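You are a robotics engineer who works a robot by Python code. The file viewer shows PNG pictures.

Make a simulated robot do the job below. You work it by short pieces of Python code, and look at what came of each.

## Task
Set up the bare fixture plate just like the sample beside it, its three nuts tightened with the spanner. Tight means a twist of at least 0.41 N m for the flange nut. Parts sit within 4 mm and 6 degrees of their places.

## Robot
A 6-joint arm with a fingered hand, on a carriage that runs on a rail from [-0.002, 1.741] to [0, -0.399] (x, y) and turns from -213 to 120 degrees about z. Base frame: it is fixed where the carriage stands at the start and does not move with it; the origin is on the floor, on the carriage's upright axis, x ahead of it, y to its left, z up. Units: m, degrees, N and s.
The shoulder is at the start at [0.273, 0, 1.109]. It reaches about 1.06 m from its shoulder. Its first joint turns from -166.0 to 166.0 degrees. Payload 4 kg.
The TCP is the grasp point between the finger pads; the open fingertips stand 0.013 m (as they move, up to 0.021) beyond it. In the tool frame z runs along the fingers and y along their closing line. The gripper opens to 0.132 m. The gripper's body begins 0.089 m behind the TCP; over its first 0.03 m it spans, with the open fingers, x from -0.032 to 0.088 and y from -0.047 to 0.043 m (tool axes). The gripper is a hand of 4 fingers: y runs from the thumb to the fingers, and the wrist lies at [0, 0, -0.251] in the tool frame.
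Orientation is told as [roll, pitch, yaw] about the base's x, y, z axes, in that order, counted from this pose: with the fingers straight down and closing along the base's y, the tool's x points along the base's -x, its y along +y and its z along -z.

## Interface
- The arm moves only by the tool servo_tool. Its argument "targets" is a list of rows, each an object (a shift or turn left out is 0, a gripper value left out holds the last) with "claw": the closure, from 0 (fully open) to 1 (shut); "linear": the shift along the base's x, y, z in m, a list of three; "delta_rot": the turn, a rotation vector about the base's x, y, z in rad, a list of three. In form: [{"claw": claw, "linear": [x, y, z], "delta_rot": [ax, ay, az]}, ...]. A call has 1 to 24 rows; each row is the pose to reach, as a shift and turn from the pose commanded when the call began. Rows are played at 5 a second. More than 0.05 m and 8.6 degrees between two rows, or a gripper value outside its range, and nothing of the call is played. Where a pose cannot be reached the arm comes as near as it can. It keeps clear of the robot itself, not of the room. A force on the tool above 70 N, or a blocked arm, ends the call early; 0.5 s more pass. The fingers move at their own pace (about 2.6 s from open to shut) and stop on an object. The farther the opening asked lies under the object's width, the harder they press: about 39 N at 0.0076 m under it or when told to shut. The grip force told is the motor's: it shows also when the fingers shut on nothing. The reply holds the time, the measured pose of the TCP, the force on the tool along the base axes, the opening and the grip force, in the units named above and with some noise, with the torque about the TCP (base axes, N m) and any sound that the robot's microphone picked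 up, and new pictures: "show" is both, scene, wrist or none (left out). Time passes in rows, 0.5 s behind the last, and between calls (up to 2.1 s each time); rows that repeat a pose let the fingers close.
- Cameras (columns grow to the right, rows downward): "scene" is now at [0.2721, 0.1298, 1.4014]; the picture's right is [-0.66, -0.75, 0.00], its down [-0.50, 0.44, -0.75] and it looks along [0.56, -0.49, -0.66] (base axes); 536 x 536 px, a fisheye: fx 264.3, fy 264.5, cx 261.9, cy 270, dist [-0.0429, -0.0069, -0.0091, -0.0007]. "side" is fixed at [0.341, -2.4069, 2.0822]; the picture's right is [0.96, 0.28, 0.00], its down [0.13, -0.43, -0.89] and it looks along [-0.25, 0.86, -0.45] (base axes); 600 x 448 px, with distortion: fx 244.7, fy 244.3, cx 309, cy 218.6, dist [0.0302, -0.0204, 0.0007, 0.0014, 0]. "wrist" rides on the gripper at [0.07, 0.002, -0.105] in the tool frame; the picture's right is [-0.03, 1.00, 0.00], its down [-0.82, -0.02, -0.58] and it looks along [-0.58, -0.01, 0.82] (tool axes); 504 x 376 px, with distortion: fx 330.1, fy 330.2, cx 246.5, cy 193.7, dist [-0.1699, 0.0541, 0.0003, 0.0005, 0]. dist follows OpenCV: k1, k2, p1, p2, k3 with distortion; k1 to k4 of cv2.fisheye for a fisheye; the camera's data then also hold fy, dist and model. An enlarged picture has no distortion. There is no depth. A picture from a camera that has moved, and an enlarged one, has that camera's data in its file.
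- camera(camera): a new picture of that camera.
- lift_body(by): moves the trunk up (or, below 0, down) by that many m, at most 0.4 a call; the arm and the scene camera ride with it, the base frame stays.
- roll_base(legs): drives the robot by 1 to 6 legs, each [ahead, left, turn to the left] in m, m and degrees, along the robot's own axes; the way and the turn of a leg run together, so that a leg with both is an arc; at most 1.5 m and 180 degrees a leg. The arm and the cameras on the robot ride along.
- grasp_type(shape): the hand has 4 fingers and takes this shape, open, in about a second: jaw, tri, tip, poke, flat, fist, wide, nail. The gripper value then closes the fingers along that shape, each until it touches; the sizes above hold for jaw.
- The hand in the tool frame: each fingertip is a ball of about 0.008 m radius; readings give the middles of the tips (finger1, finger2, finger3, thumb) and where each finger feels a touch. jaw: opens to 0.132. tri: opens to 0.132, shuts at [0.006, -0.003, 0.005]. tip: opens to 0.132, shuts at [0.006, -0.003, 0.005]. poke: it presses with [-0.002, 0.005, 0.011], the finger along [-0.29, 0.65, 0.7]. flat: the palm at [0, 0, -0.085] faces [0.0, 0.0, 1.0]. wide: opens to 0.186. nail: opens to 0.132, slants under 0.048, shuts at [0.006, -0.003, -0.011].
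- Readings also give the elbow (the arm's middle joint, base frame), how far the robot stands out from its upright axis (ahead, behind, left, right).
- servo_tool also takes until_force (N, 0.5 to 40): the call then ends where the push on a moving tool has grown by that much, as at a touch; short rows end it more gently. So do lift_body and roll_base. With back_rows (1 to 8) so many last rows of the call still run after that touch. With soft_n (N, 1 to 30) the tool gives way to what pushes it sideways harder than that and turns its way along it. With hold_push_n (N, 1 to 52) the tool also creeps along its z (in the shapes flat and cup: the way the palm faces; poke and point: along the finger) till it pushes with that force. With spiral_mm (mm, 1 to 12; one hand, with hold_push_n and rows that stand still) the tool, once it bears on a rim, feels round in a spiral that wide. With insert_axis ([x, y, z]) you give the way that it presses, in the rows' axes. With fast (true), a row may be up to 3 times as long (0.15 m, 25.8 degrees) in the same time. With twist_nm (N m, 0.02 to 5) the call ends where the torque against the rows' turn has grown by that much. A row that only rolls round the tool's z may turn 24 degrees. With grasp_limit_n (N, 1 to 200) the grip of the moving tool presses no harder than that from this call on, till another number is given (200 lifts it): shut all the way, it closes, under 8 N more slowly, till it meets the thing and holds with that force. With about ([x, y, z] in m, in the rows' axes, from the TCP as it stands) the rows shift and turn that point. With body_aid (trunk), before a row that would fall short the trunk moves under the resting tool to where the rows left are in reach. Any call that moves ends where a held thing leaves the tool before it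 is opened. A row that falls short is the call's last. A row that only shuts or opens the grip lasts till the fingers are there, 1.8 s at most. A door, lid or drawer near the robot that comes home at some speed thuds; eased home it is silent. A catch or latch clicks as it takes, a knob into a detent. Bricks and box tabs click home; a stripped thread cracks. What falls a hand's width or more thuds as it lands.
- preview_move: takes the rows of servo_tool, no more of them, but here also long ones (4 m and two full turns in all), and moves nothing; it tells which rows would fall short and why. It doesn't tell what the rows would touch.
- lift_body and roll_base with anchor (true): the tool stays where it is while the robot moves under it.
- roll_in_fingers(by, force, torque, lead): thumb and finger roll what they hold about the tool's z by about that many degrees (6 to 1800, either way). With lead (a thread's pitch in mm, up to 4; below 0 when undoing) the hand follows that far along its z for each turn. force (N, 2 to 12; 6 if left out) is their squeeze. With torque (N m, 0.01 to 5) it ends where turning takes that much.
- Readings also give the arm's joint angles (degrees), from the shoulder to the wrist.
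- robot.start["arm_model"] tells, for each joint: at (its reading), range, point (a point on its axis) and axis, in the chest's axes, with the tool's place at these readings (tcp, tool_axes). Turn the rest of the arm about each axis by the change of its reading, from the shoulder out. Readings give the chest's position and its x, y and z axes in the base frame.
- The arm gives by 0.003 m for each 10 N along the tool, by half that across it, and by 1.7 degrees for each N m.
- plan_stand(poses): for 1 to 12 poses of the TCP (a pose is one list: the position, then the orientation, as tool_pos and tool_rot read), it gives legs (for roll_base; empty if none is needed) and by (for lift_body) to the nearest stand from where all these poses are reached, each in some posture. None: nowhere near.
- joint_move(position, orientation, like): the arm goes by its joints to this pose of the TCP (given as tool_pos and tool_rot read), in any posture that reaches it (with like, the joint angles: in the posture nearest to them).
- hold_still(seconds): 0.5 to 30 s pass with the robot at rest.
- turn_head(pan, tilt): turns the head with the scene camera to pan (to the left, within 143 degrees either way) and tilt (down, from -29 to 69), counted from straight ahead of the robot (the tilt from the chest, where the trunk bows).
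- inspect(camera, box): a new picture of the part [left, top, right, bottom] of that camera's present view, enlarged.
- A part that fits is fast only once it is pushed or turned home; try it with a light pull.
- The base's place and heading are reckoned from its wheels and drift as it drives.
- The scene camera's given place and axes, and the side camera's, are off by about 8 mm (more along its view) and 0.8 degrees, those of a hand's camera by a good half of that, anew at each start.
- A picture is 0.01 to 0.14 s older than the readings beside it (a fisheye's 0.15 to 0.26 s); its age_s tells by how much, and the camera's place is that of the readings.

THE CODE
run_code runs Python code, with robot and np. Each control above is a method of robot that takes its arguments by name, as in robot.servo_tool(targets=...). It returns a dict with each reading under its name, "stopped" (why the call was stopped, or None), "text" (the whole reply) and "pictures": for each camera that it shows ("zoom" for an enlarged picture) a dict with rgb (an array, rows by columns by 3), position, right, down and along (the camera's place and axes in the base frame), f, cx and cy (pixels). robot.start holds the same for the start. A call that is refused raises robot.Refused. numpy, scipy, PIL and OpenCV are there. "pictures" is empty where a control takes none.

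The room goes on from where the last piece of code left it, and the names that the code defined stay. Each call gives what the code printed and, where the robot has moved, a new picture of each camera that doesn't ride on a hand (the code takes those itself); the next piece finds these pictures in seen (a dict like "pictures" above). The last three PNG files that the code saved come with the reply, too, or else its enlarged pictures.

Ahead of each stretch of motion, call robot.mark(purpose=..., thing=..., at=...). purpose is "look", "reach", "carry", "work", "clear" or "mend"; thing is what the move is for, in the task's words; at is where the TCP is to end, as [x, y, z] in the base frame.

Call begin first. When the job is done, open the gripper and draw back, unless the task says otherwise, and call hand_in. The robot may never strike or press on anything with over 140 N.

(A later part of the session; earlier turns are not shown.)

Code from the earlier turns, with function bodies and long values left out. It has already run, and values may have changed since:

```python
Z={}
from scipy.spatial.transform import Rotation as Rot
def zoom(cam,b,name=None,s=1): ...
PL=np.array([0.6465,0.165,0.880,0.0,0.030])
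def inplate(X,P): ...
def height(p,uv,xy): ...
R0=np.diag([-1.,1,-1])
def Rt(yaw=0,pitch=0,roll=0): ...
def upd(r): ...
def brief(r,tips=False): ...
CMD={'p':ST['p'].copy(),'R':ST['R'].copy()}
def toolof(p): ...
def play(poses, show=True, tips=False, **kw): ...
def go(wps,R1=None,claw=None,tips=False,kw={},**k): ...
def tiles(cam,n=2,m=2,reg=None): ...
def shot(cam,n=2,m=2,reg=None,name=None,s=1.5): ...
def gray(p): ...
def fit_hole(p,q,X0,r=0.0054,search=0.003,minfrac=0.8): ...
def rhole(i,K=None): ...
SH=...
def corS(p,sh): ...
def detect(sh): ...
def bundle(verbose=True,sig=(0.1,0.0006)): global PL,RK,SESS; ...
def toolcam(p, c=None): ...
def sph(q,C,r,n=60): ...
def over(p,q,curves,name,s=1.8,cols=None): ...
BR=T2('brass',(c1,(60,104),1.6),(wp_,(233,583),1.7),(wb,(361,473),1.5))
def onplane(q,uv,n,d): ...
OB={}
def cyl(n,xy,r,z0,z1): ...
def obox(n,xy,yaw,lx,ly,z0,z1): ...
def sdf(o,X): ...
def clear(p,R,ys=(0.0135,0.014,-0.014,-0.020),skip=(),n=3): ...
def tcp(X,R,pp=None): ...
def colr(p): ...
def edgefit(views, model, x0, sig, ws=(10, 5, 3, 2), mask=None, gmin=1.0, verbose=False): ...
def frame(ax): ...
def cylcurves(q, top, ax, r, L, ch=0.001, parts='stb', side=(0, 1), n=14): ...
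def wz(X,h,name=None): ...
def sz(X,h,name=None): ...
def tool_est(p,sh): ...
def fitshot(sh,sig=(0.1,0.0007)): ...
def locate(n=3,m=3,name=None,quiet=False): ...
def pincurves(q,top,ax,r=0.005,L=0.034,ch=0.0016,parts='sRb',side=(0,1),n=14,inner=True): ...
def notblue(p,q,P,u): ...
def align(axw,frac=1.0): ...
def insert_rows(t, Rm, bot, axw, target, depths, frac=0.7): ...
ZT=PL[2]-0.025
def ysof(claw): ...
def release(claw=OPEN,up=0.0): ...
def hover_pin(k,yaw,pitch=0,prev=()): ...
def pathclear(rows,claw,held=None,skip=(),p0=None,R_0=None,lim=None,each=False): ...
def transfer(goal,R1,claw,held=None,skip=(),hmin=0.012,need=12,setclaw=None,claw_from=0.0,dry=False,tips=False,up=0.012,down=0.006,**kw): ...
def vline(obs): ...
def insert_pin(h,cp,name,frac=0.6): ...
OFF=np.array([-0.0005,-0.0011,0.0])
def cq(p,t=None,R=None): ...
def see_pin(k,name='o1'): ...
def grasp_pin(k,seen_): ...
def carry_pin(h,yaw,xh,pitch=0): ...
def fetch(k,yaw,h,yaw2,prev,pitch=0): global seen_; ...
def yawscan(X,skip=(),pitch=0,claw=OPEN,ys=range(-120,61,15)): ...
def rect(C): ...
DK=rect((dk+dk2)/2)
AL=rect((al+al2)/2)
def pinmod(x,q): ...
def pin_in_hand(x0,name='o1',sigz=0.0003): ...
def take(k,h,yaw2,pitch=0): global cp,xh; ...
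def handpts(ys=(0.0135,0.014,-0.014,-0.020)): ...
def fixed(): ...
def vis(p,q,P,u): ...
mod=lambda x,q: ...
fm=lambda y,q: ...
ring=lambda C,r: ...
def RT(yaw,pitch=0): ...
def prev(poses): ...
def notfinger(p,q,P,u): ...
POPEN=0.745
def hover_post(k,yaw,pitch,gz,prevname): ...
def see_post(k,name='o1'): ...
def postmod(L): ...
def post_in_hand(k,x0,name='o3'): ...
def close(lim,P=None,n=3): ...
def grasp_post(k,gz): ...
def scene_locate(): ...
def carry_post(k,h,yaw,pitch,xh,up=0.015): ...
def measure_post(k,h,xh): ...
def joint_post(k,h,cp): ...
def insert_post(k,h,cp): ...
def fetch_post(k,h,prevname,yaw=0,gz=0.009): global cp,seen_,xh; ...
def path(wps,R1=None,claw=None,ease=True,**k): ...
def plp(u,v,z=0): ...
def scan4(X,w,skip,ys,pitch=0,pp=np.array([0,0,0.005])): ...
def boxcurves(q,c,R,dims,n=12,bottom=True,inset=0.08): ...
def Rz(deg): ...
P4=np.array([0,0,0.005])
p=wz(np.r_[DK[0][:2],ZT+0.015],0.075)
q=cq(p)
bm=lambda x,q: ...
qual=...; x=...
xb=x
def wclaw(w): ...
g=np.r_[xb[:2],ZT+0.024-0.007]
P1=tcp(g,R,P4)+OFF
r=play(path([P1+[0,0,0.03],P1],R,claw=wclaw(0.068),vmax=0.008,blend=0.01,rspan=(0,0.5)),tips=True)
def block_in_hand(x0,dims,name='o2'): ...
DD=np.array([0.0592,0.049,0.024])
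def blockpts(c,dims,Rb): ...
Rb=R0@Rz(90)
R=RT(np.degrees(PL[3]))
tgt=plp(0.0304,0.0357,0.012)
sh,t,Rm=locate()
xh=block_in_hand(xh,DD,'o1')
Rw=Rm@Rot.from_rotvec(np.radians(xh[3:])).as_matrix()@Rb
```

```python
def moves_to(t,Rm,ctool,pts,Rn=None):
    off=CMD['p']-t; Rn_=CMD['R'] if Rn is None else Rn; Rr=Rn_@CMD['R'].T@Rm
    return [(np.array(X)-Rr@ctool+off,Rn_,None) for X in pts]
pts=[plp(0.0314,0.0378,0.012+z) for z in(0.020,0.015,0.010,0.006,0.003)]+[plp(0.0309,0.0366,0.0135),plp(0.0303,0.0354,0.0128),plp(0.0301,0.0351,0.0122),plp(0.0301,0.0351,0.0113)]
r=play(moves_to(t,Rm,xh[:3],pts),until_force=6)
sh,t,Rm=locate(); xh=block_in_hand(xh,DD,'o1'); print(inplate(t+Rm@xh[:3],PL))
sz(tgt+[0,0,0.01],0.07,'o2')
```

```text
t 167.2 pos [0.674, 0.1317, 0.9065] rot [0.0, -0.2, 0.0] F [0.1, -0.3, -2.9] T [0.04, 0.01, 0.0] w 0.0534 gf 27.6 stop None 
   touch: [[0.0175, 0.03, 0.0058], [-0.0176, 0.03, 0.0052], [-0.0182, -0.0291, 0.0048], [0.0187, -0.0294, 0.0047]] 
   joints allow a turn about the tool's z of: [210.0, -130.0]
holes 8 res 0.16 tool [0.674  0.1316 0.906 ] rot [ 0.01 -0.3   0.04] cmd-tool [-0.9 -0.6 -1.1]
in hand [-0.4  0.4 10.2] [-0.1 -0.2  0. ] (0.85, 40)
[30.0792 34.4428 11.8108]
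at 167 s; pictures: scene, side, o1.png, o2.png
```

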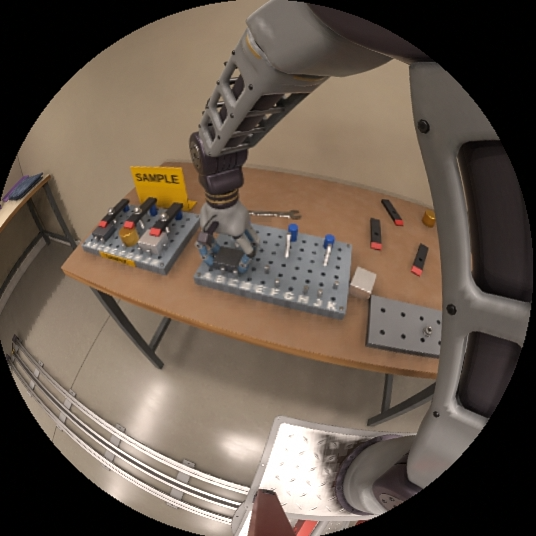

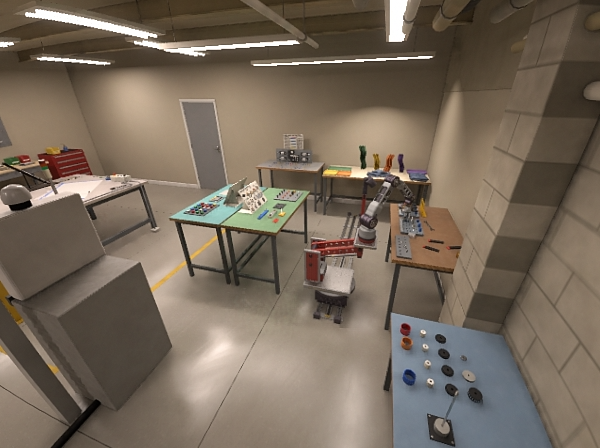

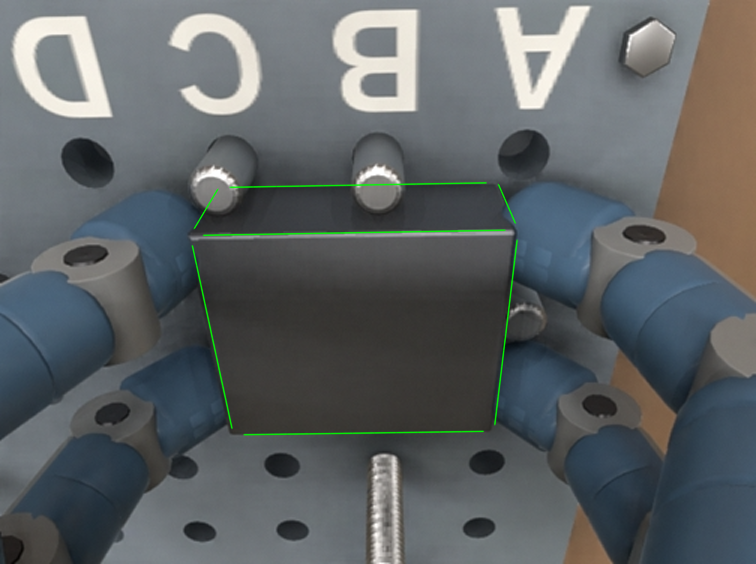

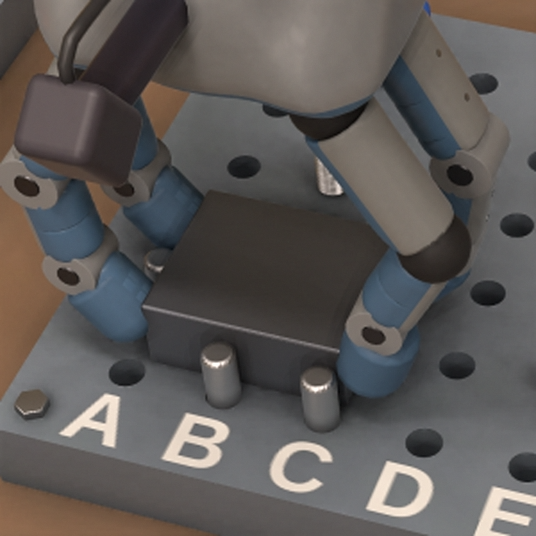

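```python
robot.mark(purpose='clear',thing='dark steel block',at=list(CMD['p']+[0,0,0.03]))
BOPEN=wclaw(0.067); brief(release(BOPEN))
obox('dark',plp(0.030,0.035),90,0.0594,0.0494,PL[2],PL[2]+0.024)
R=RT(AL[1]+90)
for s in(0.003,0.004,0.005,0.006): print(s,clear(tcp(np.r_[AL[0][:2],ZT+0.032-0.0045],R,[-s,0,0.005]),R,ysof(wclaw(0.066)),skip=('alu',)))
g=np.r_[AL[0][:2],ZT+0.032-0.0045]
robot.mark(purpose='reach',thing='aluminium block',at=list(tcp(g,R,[-0.005,0,0.005])))
rows=transfer(tcp(g+[0,0,0.03],R,[-0.005,0,0.005])+OFF,R,BOPEN,skip=('dark','pinC'),up=0.022,dry=True); print(len(rows),prev([(a,b) for a,b,_ in rows[:24]]))
play(rows,tips=True)
p=zoom('wrist',[60,0,440,290]); q=cq(p)
bm=lambda x,q: boxcurves(q,np.array([x[0],x[1],ZT+x[5]/2]),Rz(x[2]),x[3:6])
x,qual=edgefit([(p,q)],bm,np.r_[AL[0][:2],AL[1],0.0592,0.049,0.032],[.003,.003,3,.0005,.0005,.0005],ws=(14,7,4,2),gmin=1.0,mask=notfinger); print(x,qual,AL)
over(p,q,bm(x,q),'o1',1.6); xb=x
```

```text
t 168.4 pos [0.6739, 0.1315, 0.9053] rot [-0.1, -0.3, 0.0] F [-0.2, -1.3, -0.1] T [-0.04, 0.01, 0.01] w 0.0675 gf 0.2 stop None 
   mean force: [-0.34, -0.14, 0.17] 
   joints allow a turn about the tool's z of: [210.0, -130.0]
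0.003 [(-1.3, 'plate'), (7.8, 'rack'), (19.5, 'table')]
0.004 [(-0.4, 'plate'), (7.0, 'rack'), (19.5, 'table')]
0.005 [(0.6, 'plate'), (6.3, 'rack'), (19.5, 'table')]
0.006 [(1.5, 'plate'), (5.6, 'rack'), (19.5, 'table')]
transfer h 0.054 rows 16 clear [(5.9, 'pinB'), (10.1, 'plate'), (14.4, 'studF4')]
16 every row is in reach
t 171.9 pos [0.7098, -0.1717, 0.9216] rot [0.0, 0.0, 76.8] F [-0.6, -0.1, 0.2] T [-0.02, -0.01, -0.01] w 0.0675 gf 0.0 stop None
   tips [[0.018, 0.042, 0.0052], [-0.0182, 0.0412, 0.0044], [-0.017, -0.0405, 0.0048], [0.0184, -0.0415, 0.0049]] joints [-13.5, 14.2, 0.0, 124.9, 0.1, 40.8, -153.4] 
   joints allow a turn about the tool's z of: [320.0, -20.0]
[  0.7121  -0.166  -13.5746   0.0596   0.0493   0.0317] (1.0, 65) (array([ 0.7113, -0.1663,  0.8911]), np.float64(-13.390113661611792), np.float64(0.05852304919845268), np.float64(0.04877068020688973))
at 172 s; pictures: scene, side, o1.png
```

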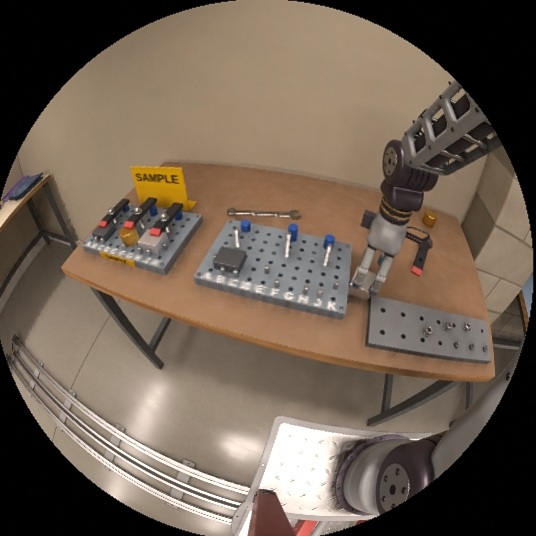

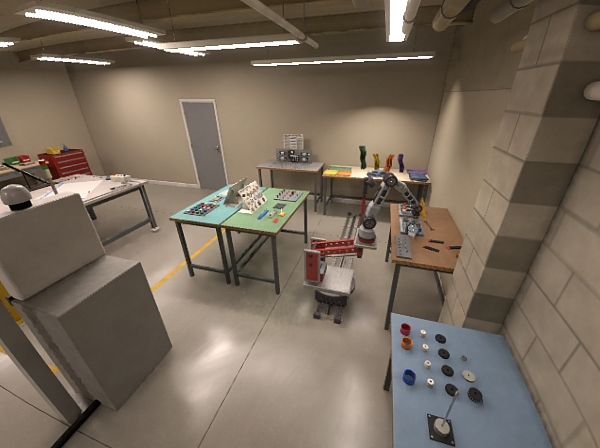

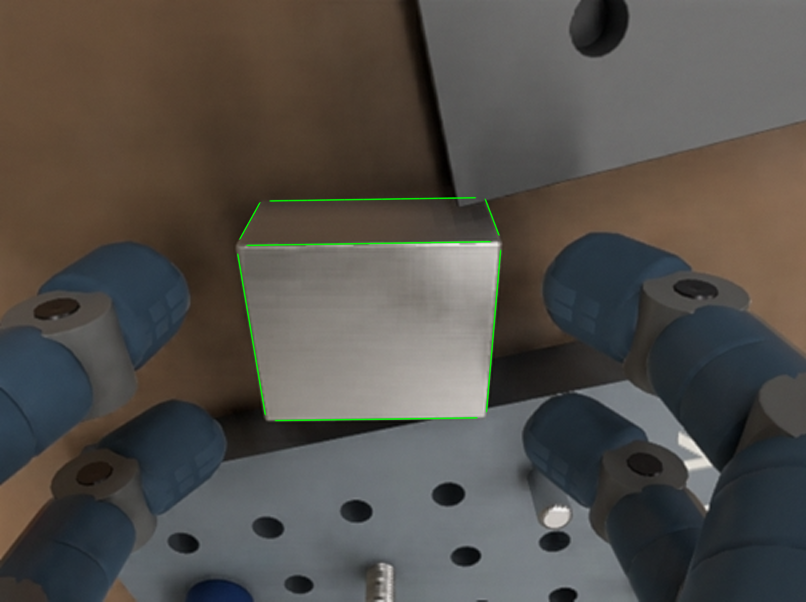

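```python
R=RT(xb[2]+90); g=np.r_[xb[:2],ZT+0.032-0.0048]; P1=tcp(g,R,[-0.0042,0,0.005])+OFF
r=play(path([P1+[0,0,0.018],P1],R,vmax=0.008,blend=0.008,rspan=(0,0.5)),tips=True,until_force=5)
assert not r['stopped']
close(24)
DA=np.array([0.0594,0.0492,0.032])
xh=block_in_hand([-0.0042,0,0.005+0.016-0.0048,0,0,0],DA,'o1'); OB.pop('alu')
```

```text
t 173.7 pos [0.711, -0.1704, 0.8926] rot [0.0, 0.0, 76.7] F [-1.0, 0.5, 0.3] T [0.0, 0.05, 0.01] w 0.0675 gf 0.0 stop None
   tips [[0.018, 0.042, 0.0052], [-0.0182, 0.0412, 0.0044], [-0.017, -0.0405, 0.0048], [0.0184, -0.0415, 0.0049]] joints [-13.6, 17.4, 0.0, 126.2, 0.1, 36.3, -153.2] 
   joints allow a turn about the tool's z of: [320.0, -20.0]
t 175.1 pos [0.711, -0.1704, 0.8922] rot [-0.1, 0.0, 76.8] F [-0.6, 0.4, 0.0] T [0.02, -0.05, 0.0] w 0.0539 gf 23.7 stop None
   tips [[0.0189, 0.0359, 0.0051], [-0.0176, 0.0357, 0.005], [-0.018, -0.0333, 0.0049], [0.0193, -0.0343, 0.0053]] joints [-13.6, 17.4, 0.0, 126.2, 0.0, 36.1, -153.1] 
   mean force: [0.04, -0.22, 0.03] 
   touch: [[0.0182, 0.0316, 0.0054], [-0.0175, 0.0302, 0.0047], [-0.0181, -0.0299, 0.0048], [0.0194, -0.0288, 0.0044]] 
   joints allow a turn about the tool's z of: [320.0, -20.0]
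in hand [-4.2 -0.1 16.5] [ 0.2 -0.2  0.3] (0.98, 42)
at 175 s; pictures: scene, side, o1.png
```

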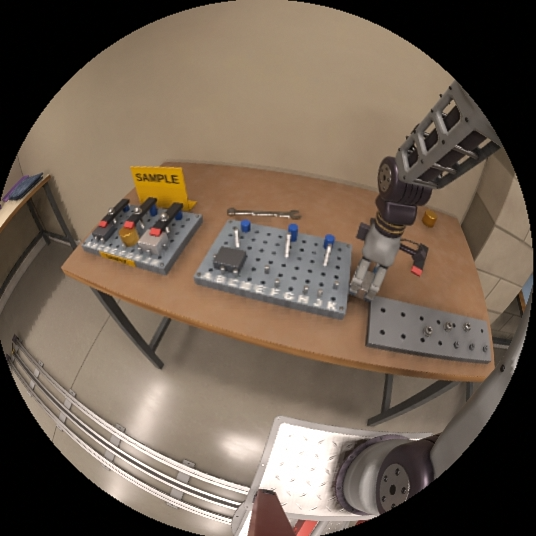

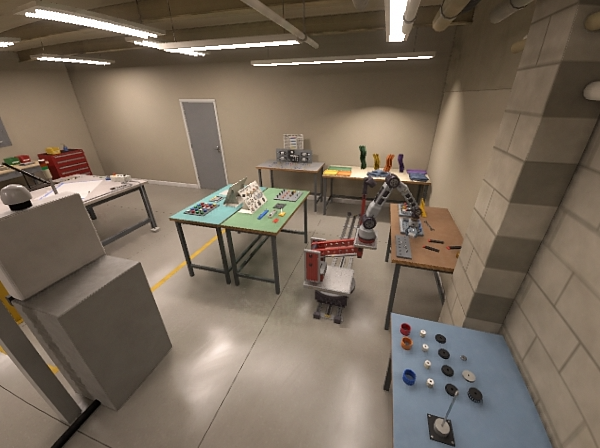

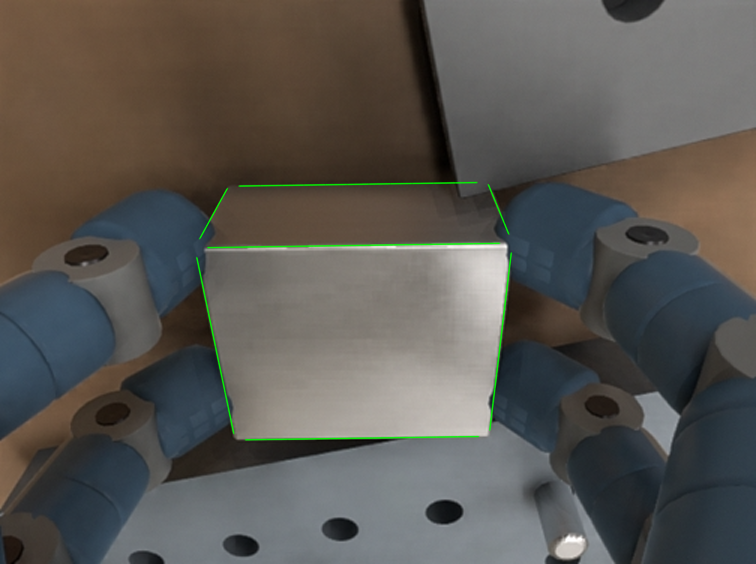

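```python
R=RT(np.degrees(PL[3])); tgt=plp(0.0301,0.2349,0.016)
robot.mark(purpose='carry',thing='aluminium block',at=list(tgt-R@xh[:3]))
transfer(plp(0.0318,0.2325,0.016+0.024)-R@xh[:3]+OFF,R,wclaw(0.054),held=blockpts(xh[:3],DA,Rb),skip=('table',),up=0.032,down=0.006,tips=True,vmax=0.036,acc=0.008,need=7)
sh,t,Rm=locate()
xh=block_in_hand(xh,DA,'o1')
Rw=Rm@Rot.from_rotvec(np.radians(xh[3:])).as_matrix()@Rb
c=inplate(t+Rm@xh[:3],PL); e=Rot.from_matrix(Rw).as_euler('xyz',degrees=True); print(c,e)
assert np.abs(c-[31.8,232.5,40]).max()<2.5 and abs(e[2]-90)<1.5 and np.abs(e[:2]).max()<1.5
pts=[plp(0.0318,0.2325,0.016+z) for z in(0.020,0.015,0.010,0.006,0.003)]+[plp(0.031,0.2336,0.0175),plp(0.0303,0.2346,0.0168),plp(0.0301,0.2348,0.0161),plp(0.0301,0.2348,0.0153)]
r=play(moves_to(t,Rm,xh[:3],pts),until_force=6)
sh,t,Rm=locate(); xh=block_in_hand(xh,DA,'o1'); print(inplate(t+Rm@xh[:3],PL))
sz(tgt+[0,0,0.01],0.07,'o2')
```

```text
transfer h 0.012 rows 15 clear [(2.4, 'plate'), (6.6, 'rack'), (7.6, 'pinF')]
t 178.3 pos [0.6718, -0.0642, 0.9418] rot [0.1, 0.0, 0.2] F [0.2, -0.9, -3.8] T [0.01, -0.01, -0.03] w 0.0539 gf 24.0 stop None
   tips [[0.0189, 0.0359, 0.0051], [-0.0176, 0.0357, 0.005], [-0.018, -0.0333, 0.0049], [0.0193, -0.0343, 0.0053]] joints [-28.8, 12.7, 0.0, 123.3, 0.1, 44.1, -61.5] 
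   touch: [[0.0185, 0.0303, 0.0041], [-0.0177, 0.0302, 0.0048], [-0.0183, -0.0303, 0.0054], [0.0201, -0.0287, 0.0042]] 
   joints allow a turn about the tool's z of: [230.0, -110.0]
holes 5 res 0.25 tool [ 0.6723 -0.0663  0.9404] rot [ 0.14 -0.1   0.17] cmd-tool [-0.7 -0.8  0.2]
in hand [-4.1  0.2 16.7] [0.1 0.  0.3] (0.91, 44)
[ 31.9273 232.5151  39.6436] [-0.0977 -0.0395 89.8917]
t 180.4 pos [0.6701, -0.0686, 0.9162] rot [0.1, 0.0, 0.3] F [0.4, 0.4, -1.9] T [-0.03, -0.01, -0.02] w 0.0539 gf 24.1 stop None 
   touch: [[0.0182, 0.0307, 0.0053], [-0.0177, 0.0301, 0.0052], [-0.0179, -0.0299, 0.0053], [0.0191, -0.0292, 0.0048]] 
   joints allow a turn about the tool's z of: [230.0, -110.0]
holes 8 res 0.14 tool [ 0.6707 -0.0687  0.9163] rot [ 0.18 -0.09  0.26] cmd-tool [-0.9 -0.7 -0.1]
in hand [-4.1  0.  16.5] [ 0.1 -0.2  0.2] (0.9, 42)
[ 30.3435 235.0393  15.7789]
at 180 s; pictures: scene, side, o1.png, o2.png
```

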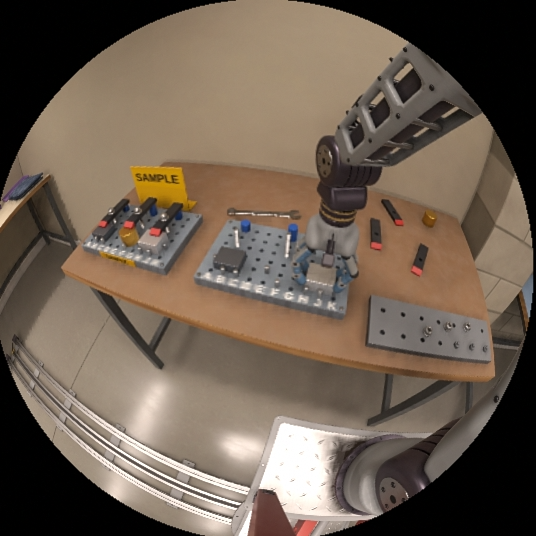

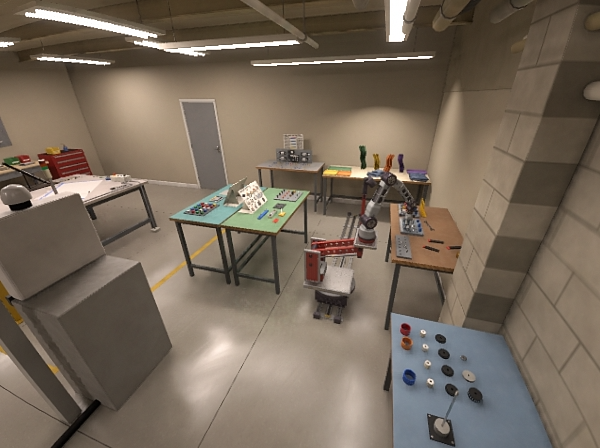

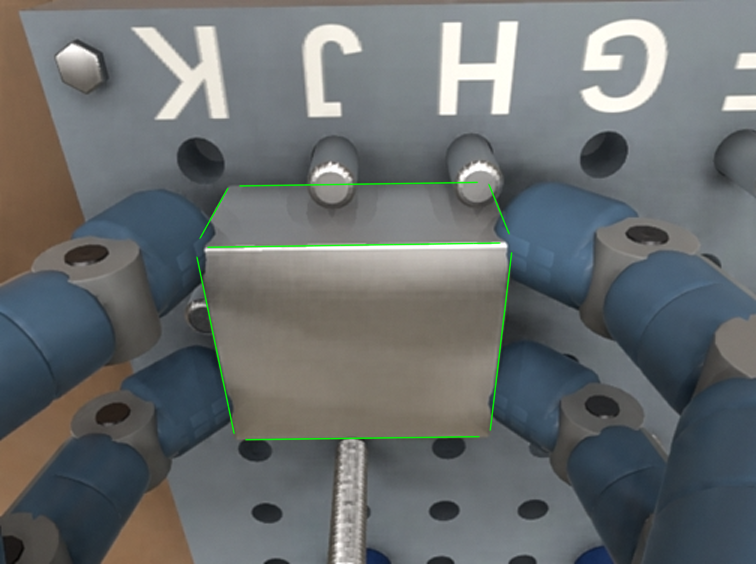

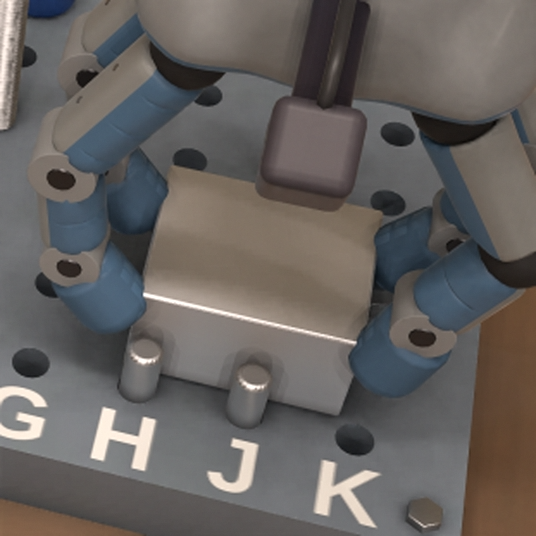

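```python
robot.mark(purpose='clear',thing='aluminium block',at=list(CMD['p']+[0,0,0.03]))
brief(release(BOPEN))
obox('alu',plp(0.0303,0.235),90,0.0594,0.0494,PL[2],PL[2]+0.032)
g=np.r_[BR[:2],ZT+0.040-0.012]
for pt in(-4,-6,-8,-10):
    R=RT(-5,pt); P=tcp(g,R,P4); print(pt,prev([(P+[-0.03,0,0.06],R),(P+[0.004,0,0.045],R),(P+[0.004,0,0],R)]))
```

```text
t 181.6 pos [0.6702, -0.0686, 0.9163] rot [0.1, 0.0, 0.3] F [0.3, -0.5, -0.4] T [-0.02, -0.02, 0.0] w 0.0679 gf 0.1 stop None 
   mean force: [-0.01, -0.01, -0.48] 
   joints allow a turn about the tool's z of: [230.0, -110.0]
-4 every row is in reach
-6 every row is in reach
-8 every row is in reach
-10 every row is in reach
at 182 s; pictures: scene, side
```

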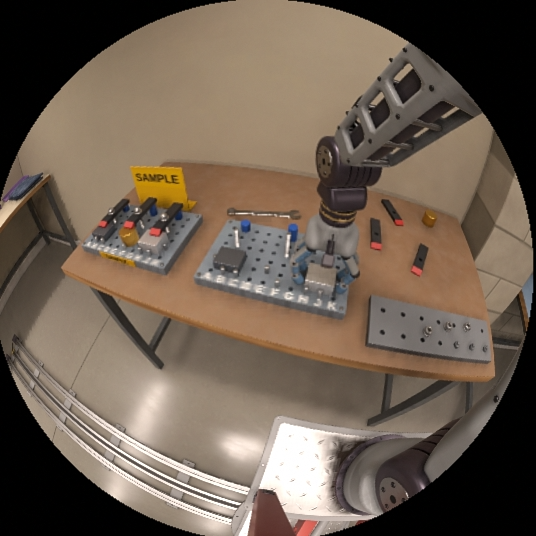

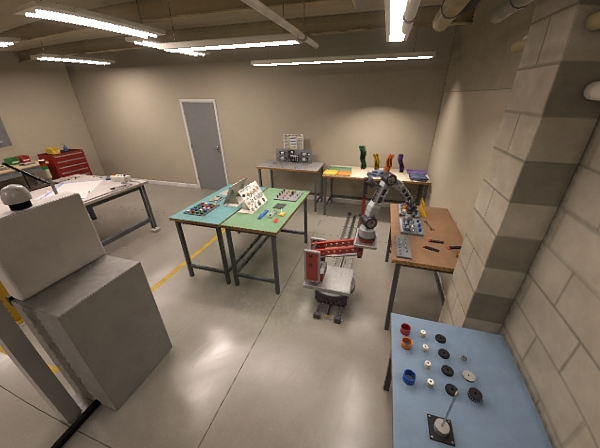

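```python
R=RT(-5,-9); ROPEN=wclaw(0.060)
robot.mark(purpose='reach',thing='brass round',at=list(tcp(g,R,P4)))
rows=transfer(tcp(g+[0,0,0.036],R,P4)+OFF,R,BOPEN,skip=('alu',),up=0.02,dry=True,setclaw=ROPEN,claw_from=0.4,need=10); print(len(rows),prev([(a,b) for a,b,_ in rows[:24]]))
play(rows,tips=True)
p=zoom('wrist',[100,10,400,240]); q=cq(p)
cm=lambda x,q: cylcurves(q,x[:3],[0,0,1],x[3],0.04,ch=0.001,parts='stb',n=20)
x,qual=edgefit([(p,q)],cm,np.r_[BR[:2],ZT+0.04,0.0247],[.004,.004,.0005,.0005],ws=(16,8,4,2),gmin=1.0,mask=notfinger); print(x,qual,BR)
over(p,q,cm(x,q),'o1',1.6); xb=x
```

```text
transfer h 0.042 rows 19 clear [(6.4, 'pinF'), (8.5, 'pinG'), (13.2, 'studJ4')]
19 every row is in reach
t 185.7 pos [1.0668, -0.4154, 0.9278] rot [-0.2, -9.2, -4.8] F [0.0, 0.4, 1.2] T [0.01, 0.03, -0.02] w 0.0597 gf 0.0 stop None
   tips [[0.018, 0.0388, 0.0057], [-0.0178, 0.0373, 0.0051], [-0.0179, -0.0378, 0.0051], [0.0193, -0.0383, 0.0046]] joints [11.0, 54.1, 0.0, 52.7, 0.8, 64.1, -96.5] 
   joints allow a turn about the tool's z of: [260.0, -70.0]
[ 1.0658 -0.4155  0.8988  0.0244] (0.95, 80) [ 1.0671 -0.4157  0.899 ]
at 186 s; pictures: scene, side, o1.png
```

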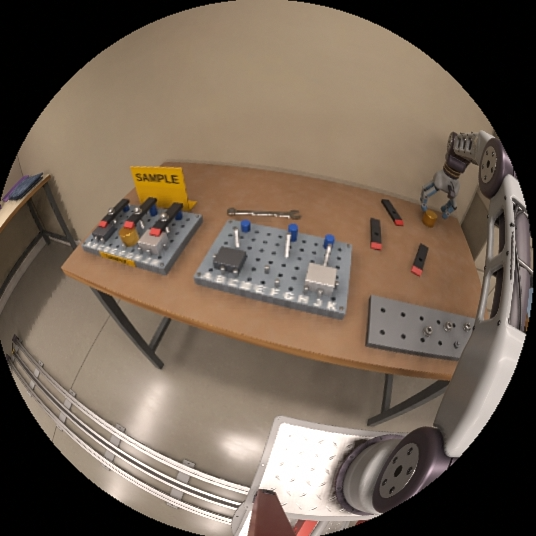

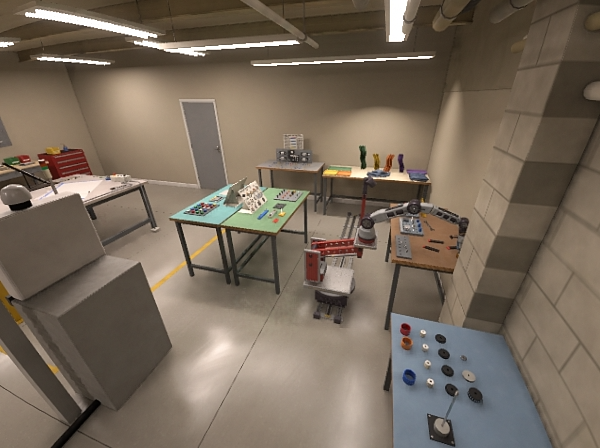

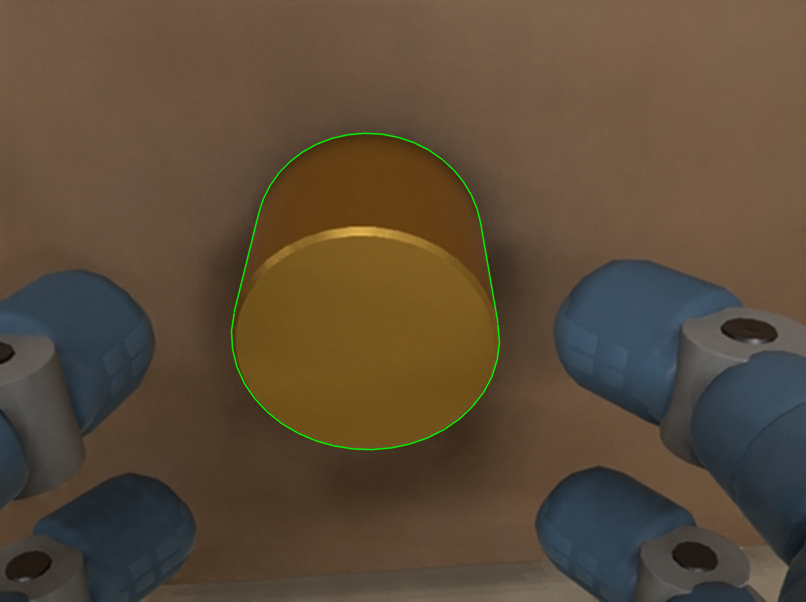

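```python
R=CMD['R']; g=np.r_[xb[:2],ZT+0.040-0.012]; P1=tcp(g,R,P4)+OFF
r=play(path([P1+[0,0,0.02],P1],R,vmax=0.01,blend=0.008),tips=True); assert not r['stopped']
close(28)
def brass_in_hand(x0,name='o1'):
    p=zoom('wrist',[100,30,400,270]); q=toolcam(p)
    cm=lambda x,q: cylcurves(q,x[:3],[x[3],x[4],-1],0.0244,0.04,ch=0.001,parts='stb',n=20)
    x,qual=edgefit([(p,q)],cm,x0,[.002,.002,.0004,.03,.03],ws=(10,6,4,2),gmin=1.0,mask=notfinger)
    ax=np.array([x[3],x[4],-1]); ax/=np.linalg.norm(ax); print('top',(x[:3]*1e3).round(1),np.degrees(np.arctan(x[3:])).round(1),qual); over(p,q,cm(x,q),name,1.5); return x,ax
top=R.T@(np.r_[xb[:2],ZT+0.04]-(P1-OFF)); ax=R.T@[0,0,1.]; xh=np.r_[top,ax[0]/-ax[2],ax[1]/-ax[2]]; print(xh)
xh,ax=brass_in_hand(xh); OB.pop('brass')
```

```text
t 186.9 pos [1.0651, -0.415, 0.8935] rot [-0.2, -9.2, -4.8] F [0.4, 0.0, -0.1] T [0.06, 0.04, -0.04] w 0.0597 gf 0.1 stop None
   tips [[0.018, 0.0388, 0.0057], [-0.0178, 0.0373, 0.0051], [-0.0179, -0.0378, 0.0051], [0.0193, -0.0383, 0.0046]] joints [11.1, 55.3, 0.0, 55.7, 0.9, 59.8, -96.6] 
   joints allow a turn about the tool's z of: [270.0, -70.0]
t 189.0 pos [1.0651, -0.4149, 0.8927] rot [-0.1, -9.1, -4.9] F [1.1, 0.4, -0.2] T [0.07, 0.06, 0.0] w 0.0296 gf 22.7 stop None
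   tips [[0.0174, 0.0224, 0.005], [-0.0178, 0.024, 0.0047], [-0.0178, -0.0225, 0.0046], [0.0194, -0.0196, 0.0048]] joints [11.1, 55.4, 0.0, 55.5, 1.0, 60.0, -96.6] 
   mean force: [0.27, 0.42, 0.01] 
   touch: [[0.0144, 0.0185, 0.0076], [-0.015, 0.021, 0.0043], [-0.0163, -0.02, 0.0044], [0.016, -0.0154, 0.0054]] 
   joints allow a turn about the tool's z of: [270.0, -70.0]
[-0.0019 -0.     -0.0069 -0.1584  0.    ]
top [-3.4  0.6 -6.7] [-10.9   0.8] (0.89, 37)
at 189 s; pictures: scene, side, o1.png
```

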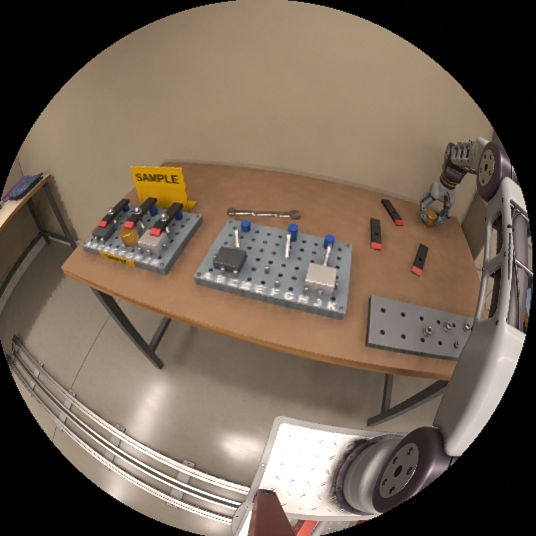

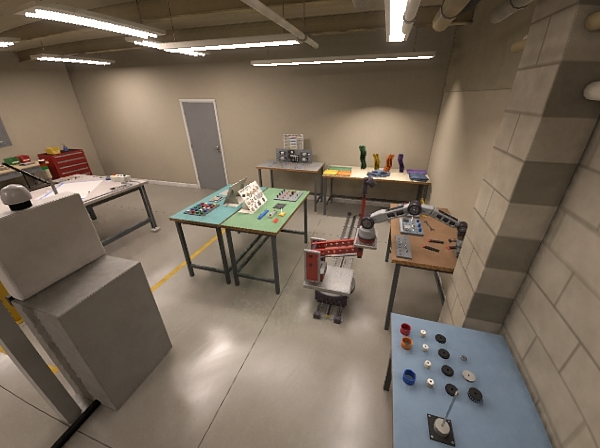

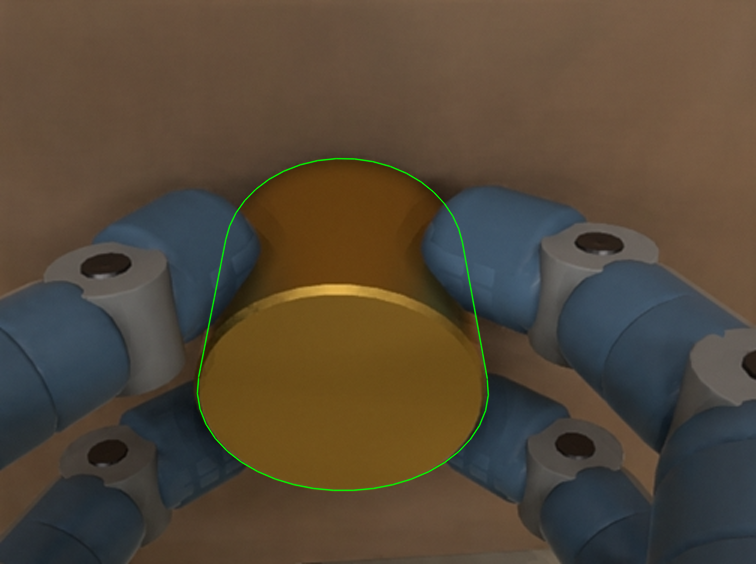

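```python
R=RT(0,-10); bot=xh[:3]-ax*0.04; tgt=plp(0.0300,0.150,0)
print(clear(tgt-R@bot,R,ysof(wclaw(0.056)),n=4))
held=np.array([np.r_[bot+ax*s+0.0215*(np.cos(a)*frame(ax)[0]+np.sin(a)*frame(ax)[1]),0.003] for s in(0.003,0.012) for a in np.arange(16)*np.pi/8])
robot.mark(purpose='carry',thing='brass round',at=list(tgt-R@bot))
rows=transfer(plp(0.032,0.152,0.024)-R@bot+OFF,R,wclaw(0.03),held=held,skip=('table',),up=0.012,down=0.01,vmax=0.036,acc=0.007,dry=True); print(len(rows),prev([(a,b) for a,b,_ in rows[:24]]))
play(rows,tips=True)
sh,t,Rm=locate(); xh,ax=brass_in_hand(xh); bot=xh[:3]-ax*0.04
print(inplate(t+Rm@bot,PL),Rm@ax)
```

```text
[(2.8, 'alu'), (6.3, 'pinE'), (12.2, 'pinG'), (16.3, 'plate')]
transfer h 0.048 rows 25 clear [(8.3, 'pinH'), (8.4, 'pinE'), (12.3, 'studJ4')]
25 every row is in reach
t 195.0 pos [0.6752, 0.0136, 0.942] rot [-0.4, -10.1, 0.2] F [-0.2, 0.5, -7.6] T [-0.02, 0.0, -0.04] w 0.029 gf 27.9 stop None
   tips [[0.0174, 0.0224, 0.005], [-0.0174, 0.0223, 0.0049], [-0.0178, -0.0225, 0.0046], [0.0198, -0.0191, 0.0055]] joints [-40.9, 14.4, 0.0, 121.4, -11.3, 37.2, -40.6] 
   touch: [[0.0147, 0.0196, 0.0079], [-0.0148, 0.0203, 0.0047], [-0.0149, -0.0193, 0.0042], [0.0172, -0.0161, 0.0038]] 
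   joints allow a turn about the tool's z of: [210.0, -130.0]
holes 6 res 0.21 tool [0.6753 0.0138 0.941 ] rot [ -0.22 -10.24   0.15] cmd-tool [-0.9 -0.5 -0.2]
top [-2.6  0.2 -6.9] [-8.8  0.6] (0.94, 34)
[ 33.2523 153.0124  24.27  ] [-0.0251  0.0147  0.9996]
at 195 s; pictures: scene, side, o1.png
```

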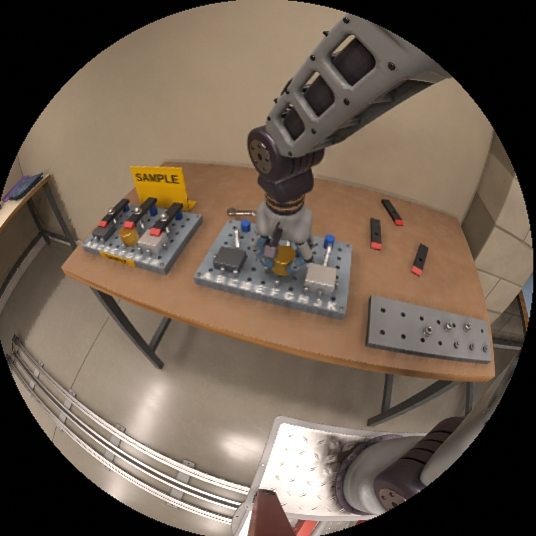

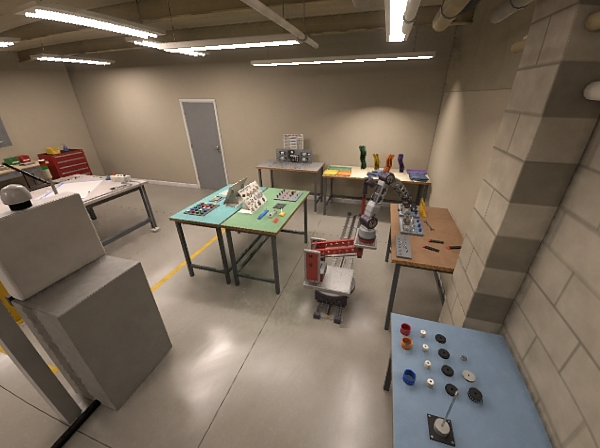

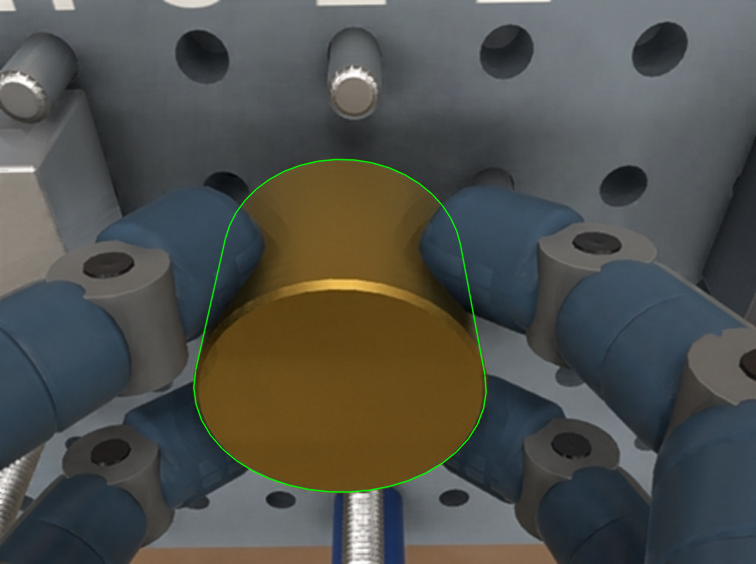

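```python
A=align(Rm@ax,0.8); Rn=A@CMD['R']
pts=[plp(0.032,0.152,z) for z in(0.020,0.015,0.010,0.006,0.003)]+[plp(0.031,0.151,0.0016),plp(0.030,0.150,0.0008),plp(0.0297,0.1497,0.0001),plp(0.0297,0.1497,-0.0008)]
r=play(moves_to(t,Rm,bot,pts,Rn),until_force=8)
sh,t,Rm=locate(); xh,ax=brass_in_hand(xh); bot=xh[:3]-ax*0.04; c=inplate(t+Rm@bot,PL); print(c,Rm@ax)
assert abs(c[2])<1.5 and np.abs(c[:2]-[30,150]).max()<1.6
robot.mark(purpose='clear',thing='brass round',at=list(CMD['p']+[0,0,0.03]))
brief(release(wclaw(0.050)),True)
cyl('brass',plp(0.03,0.15),0.0244,PL[2],PL[2]+0.04)
sz(plp(0.03,0.15,0.02),0.08,'o2')
```

```text
t 197.3 pos [0.6718, 0.0186, 0.9188] rot [0.6, -9.3, -0.1] F [0.7, -0.1, -3.7] T [0.01, 0.03, 0.0] w 0.029 gf 27.8 stop None 
   touch: [[0.0145, 0.0188, 0.0081], [-0.0162, 0.0209, 0.0037], [-0.0153, -0.0191, 0.004], [0.0162, -0.0154, 0.0038]] 
   joints allow a turn about the tool's z of: [210.0, -130.0]
holes 6 res 0.21 tool [0.6723 0.0171 0.9173] rot [ 0.62 -9.35  0.01] cmd-tool [-0.8 -0.9 -1.5]
top [-2.2  0.5 -7. ] [-7.5  1.2] (0.89, 35)
[ 30.1895 149.329    0.4812] [-0.0318  0.0094  0.9995]
t 198.8 pos [0.6723, 0.0174, 0.9165] rot [0.5, -9.4, -0.1] F [-0.5, 0.4, -0.1] T [0.0, -0.01, -0.01] w 0.0505 gf 0.1 stop None
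   tips [[0.0179, 0.0334, 0.0053], [-0.0187, 0.0342, 0.0051], [-0.0184, -0.0326, 0.0052], [0.0182, -0.0333, 0.0051]] joints [-40.9, 16.7, 0.0, 122.7, -10.4, 33.5, -40.9] 
   mean force: [0.16, -0.07, -0.14] 
   joints allow a turn about the tool's z of: [210.0, -130.0]
at 199 s; pictures: scene, side, o1.png, o2.png
```

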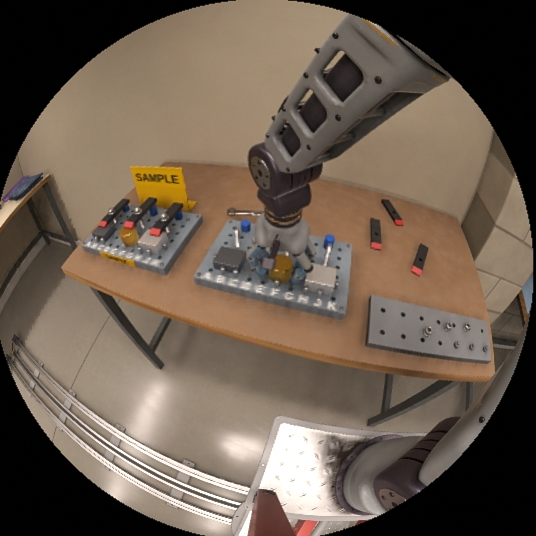

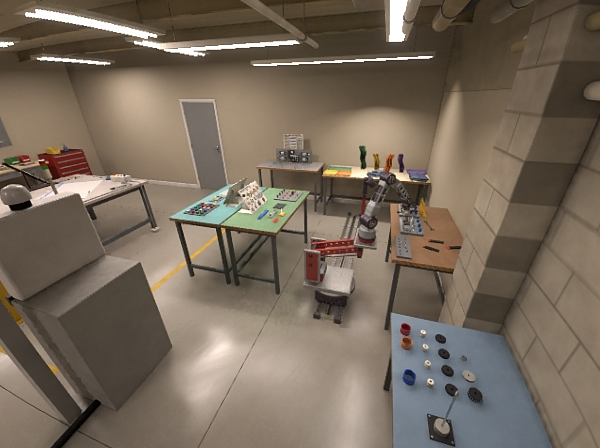

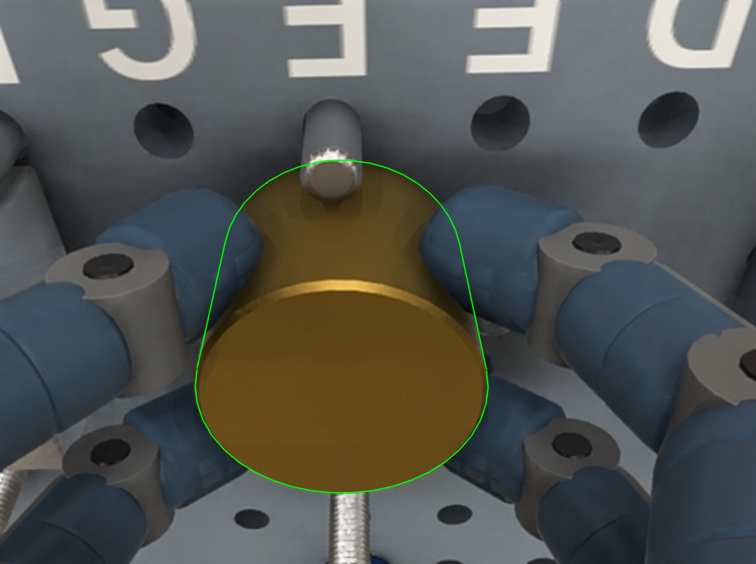

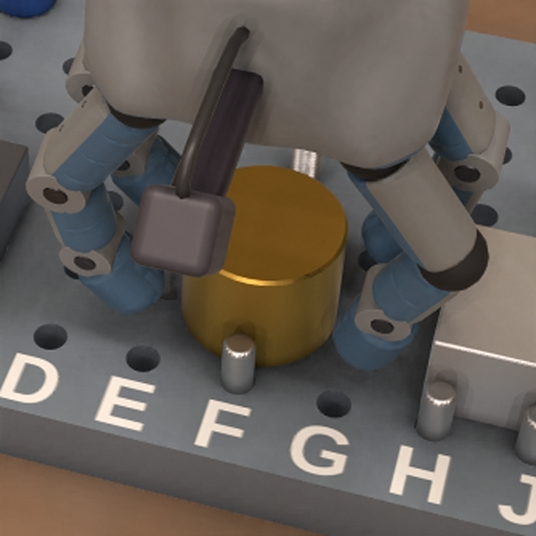

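```python
SD=np.array([0.0733,0.0403,0.0542,0.015,0.0056,0.012,0.004])  # tail, nose start, nose tip, half width, hole r, thickness, tip height
def strapcurves(q,o,Rs,D=None,n=16):
    tl,ns,nt,w,r,th_,tp=SD if D is None else D; cs=[]; cam=Rs.T@(q['position']-o)
    L=lambda a,b,n=n: o+np.linspace(np.array(a,float),np.array(b,float),n+2)[1:-1]@Rs.T
    for s in(-1,1):
        cs+=[L([-ns,s*w,0],[tl,s*w,0],2*n),L([-ns,s*w,0],[-nt,s*w,tp-th_],5)]
        if s*cam[1]>w+0.01: cs.append(L([-nt,s*w,-th_],[tl,s*w,-th_]))
    cs+=[L([tl,-w,0],[tl,w,0],8),L([-ns,-w,0],[-ns,w,0],10),L([-nt,-w,tp-th_],[-nt,w,tp-th_],8)]
    a=np.linspace(0,2*np.pi,33); cs.append(o+np.c_[r*np.cos(a),r*np.sin(a),0*a]@Rs.T); return cs
STR={1:np.array([0.8528,-0.3425,-15.]),2:np.array([0.9126,-0.2065,6.]),3:np.array([1.0543,-0.2773,28.])}
shs=scene_locate()
for k,s in STR.items():
    ps=sz([s[0]+0.01,s[1],ZT+0.01],0.085); qs=corS(ps,shs); q0=corS(Z['w_parts'],SH[0])
    sm_=lambda x,q: strapcurves(q,np.array([x[0],x[1],ZT+0.012]),Rz(x[2]))
    x,qual=edgefit([(ps,qs),(Z['w_parts'],q0)],sm_,s,[.003,.003,4],ws=(10,6,4,2)); print(k,x,qual); STR[k]=x
    c=x[:2]+Rz(x[2])[:2,0]*0.0095; obox(f'strap{k}',c,x[2],0.128,0.03,ZT,ZT+0.012)
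SOPEN=wclaw(0.040); GS=np.array([0.007,0,0.005-0.0022])  # the hole's top centre in the tool frame when gripped
def hover_strap(k,skip,cur,**kw):
    s=STR[k]; R=RT(s[2]); P=np.r_[s[:2],ZT+0.012]-R@GS
    robot.mark(purpose='reach',thing='clamp strap',at=list(P))
    rows=transfer(P+[0,0,0.028]+OFF,R,cur,skip=skip,dry=True,setclaw=SOPEN if cur!=SOPEN else None,claw_from=0.4,**kw)
    tx=prev([(a,b) for a,b,_ in rows[-23:]]+[(P+OFF,R)]); print(tx); assert 'every row' in tx
    play(rows,tips=True)
def see_strap(k,dims=False):
    global SD
    p=zoom('wrist',[70,0,430,376]); q=cq(p)
    if dims:
        sm_=lambda x,q: strapcurves(q,np.array([x[0],x[1],ZT+0.012]),Rz(x[2]),np.r_[x[3:8],0.012,x[8]])
        x,qual=edgefit([(p,q)],sm_,np.r_[STR[k],SD[:5],SD[6]],[.003,.003,3,.002,.001,.001,.0005,.0005,.001],ws=(12,6,4,2),mask=notfinger); SD=np.r_[x[3:8],0.012,x[8]]; print('dims',SD*1e3)
    else:
        sm_=lambda x,q: strapcurves(q,np.array([x[0],x[1],ZT+0.012]),Rz(x[2]))
        x,qual=edgefit([(p,q)],sm_,STR[k],[.003,.003,3],ws=(12,6,4,2),mask=notfinger)
    print('strap',x[:3],qual,'map',STR[k]); over(p,q,sm_(x,q),'o1',1.8); return x[:3],qual
hover_strap(2,('brass',),wclaw(0.05),up=0.026,need=10)
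xs,qual=see_strap(2,True)
```

```text
1 [  0.8512  -0.3421 -21.0571] (0.86, 280)
2 [ 0.9105 -0.2064  0.0166] (0.95, 280)
3 [ 1.0506 -0.2763 19.9885] (0.99, 280)
transfer h 0.06 rows 15 clear [(5.1, 'alu'), (7.9, 'pinE'), (13.4, 'studF4')]
every row is in reach
t 202.1 pos [0.9177, -0.2067, 0.9026] rot [0.0, -0.4, 0.4] F [0.8, 1.1, 0.0] T [0.0, 0.0, -0.07] w 0.04 gf 0.0 stop None
   tips [[0.0179, 0.0277, 0.0042], [-0.0178, 0.0274, 0.0048], [-0.0181, -0.0287, 0.0046], [0.0195, -0.028, 0.0047]] joints [-5.9, 37.4, 0.0, 88.6, -0.1, 53.6, -84.4] 
   joints allow a turn about the tool's z of: [250.0, -80.0]
dims [72.4618 39.9282 54.2933 14.8666  5.8273 12.      3.6702]
strap [ 0.9097 -0.2057 -0.3483] (0.97, 125) map [ 0.9105 -0.2064  0.0166]
at 202 s; pictures: scene, side, o1.png
```

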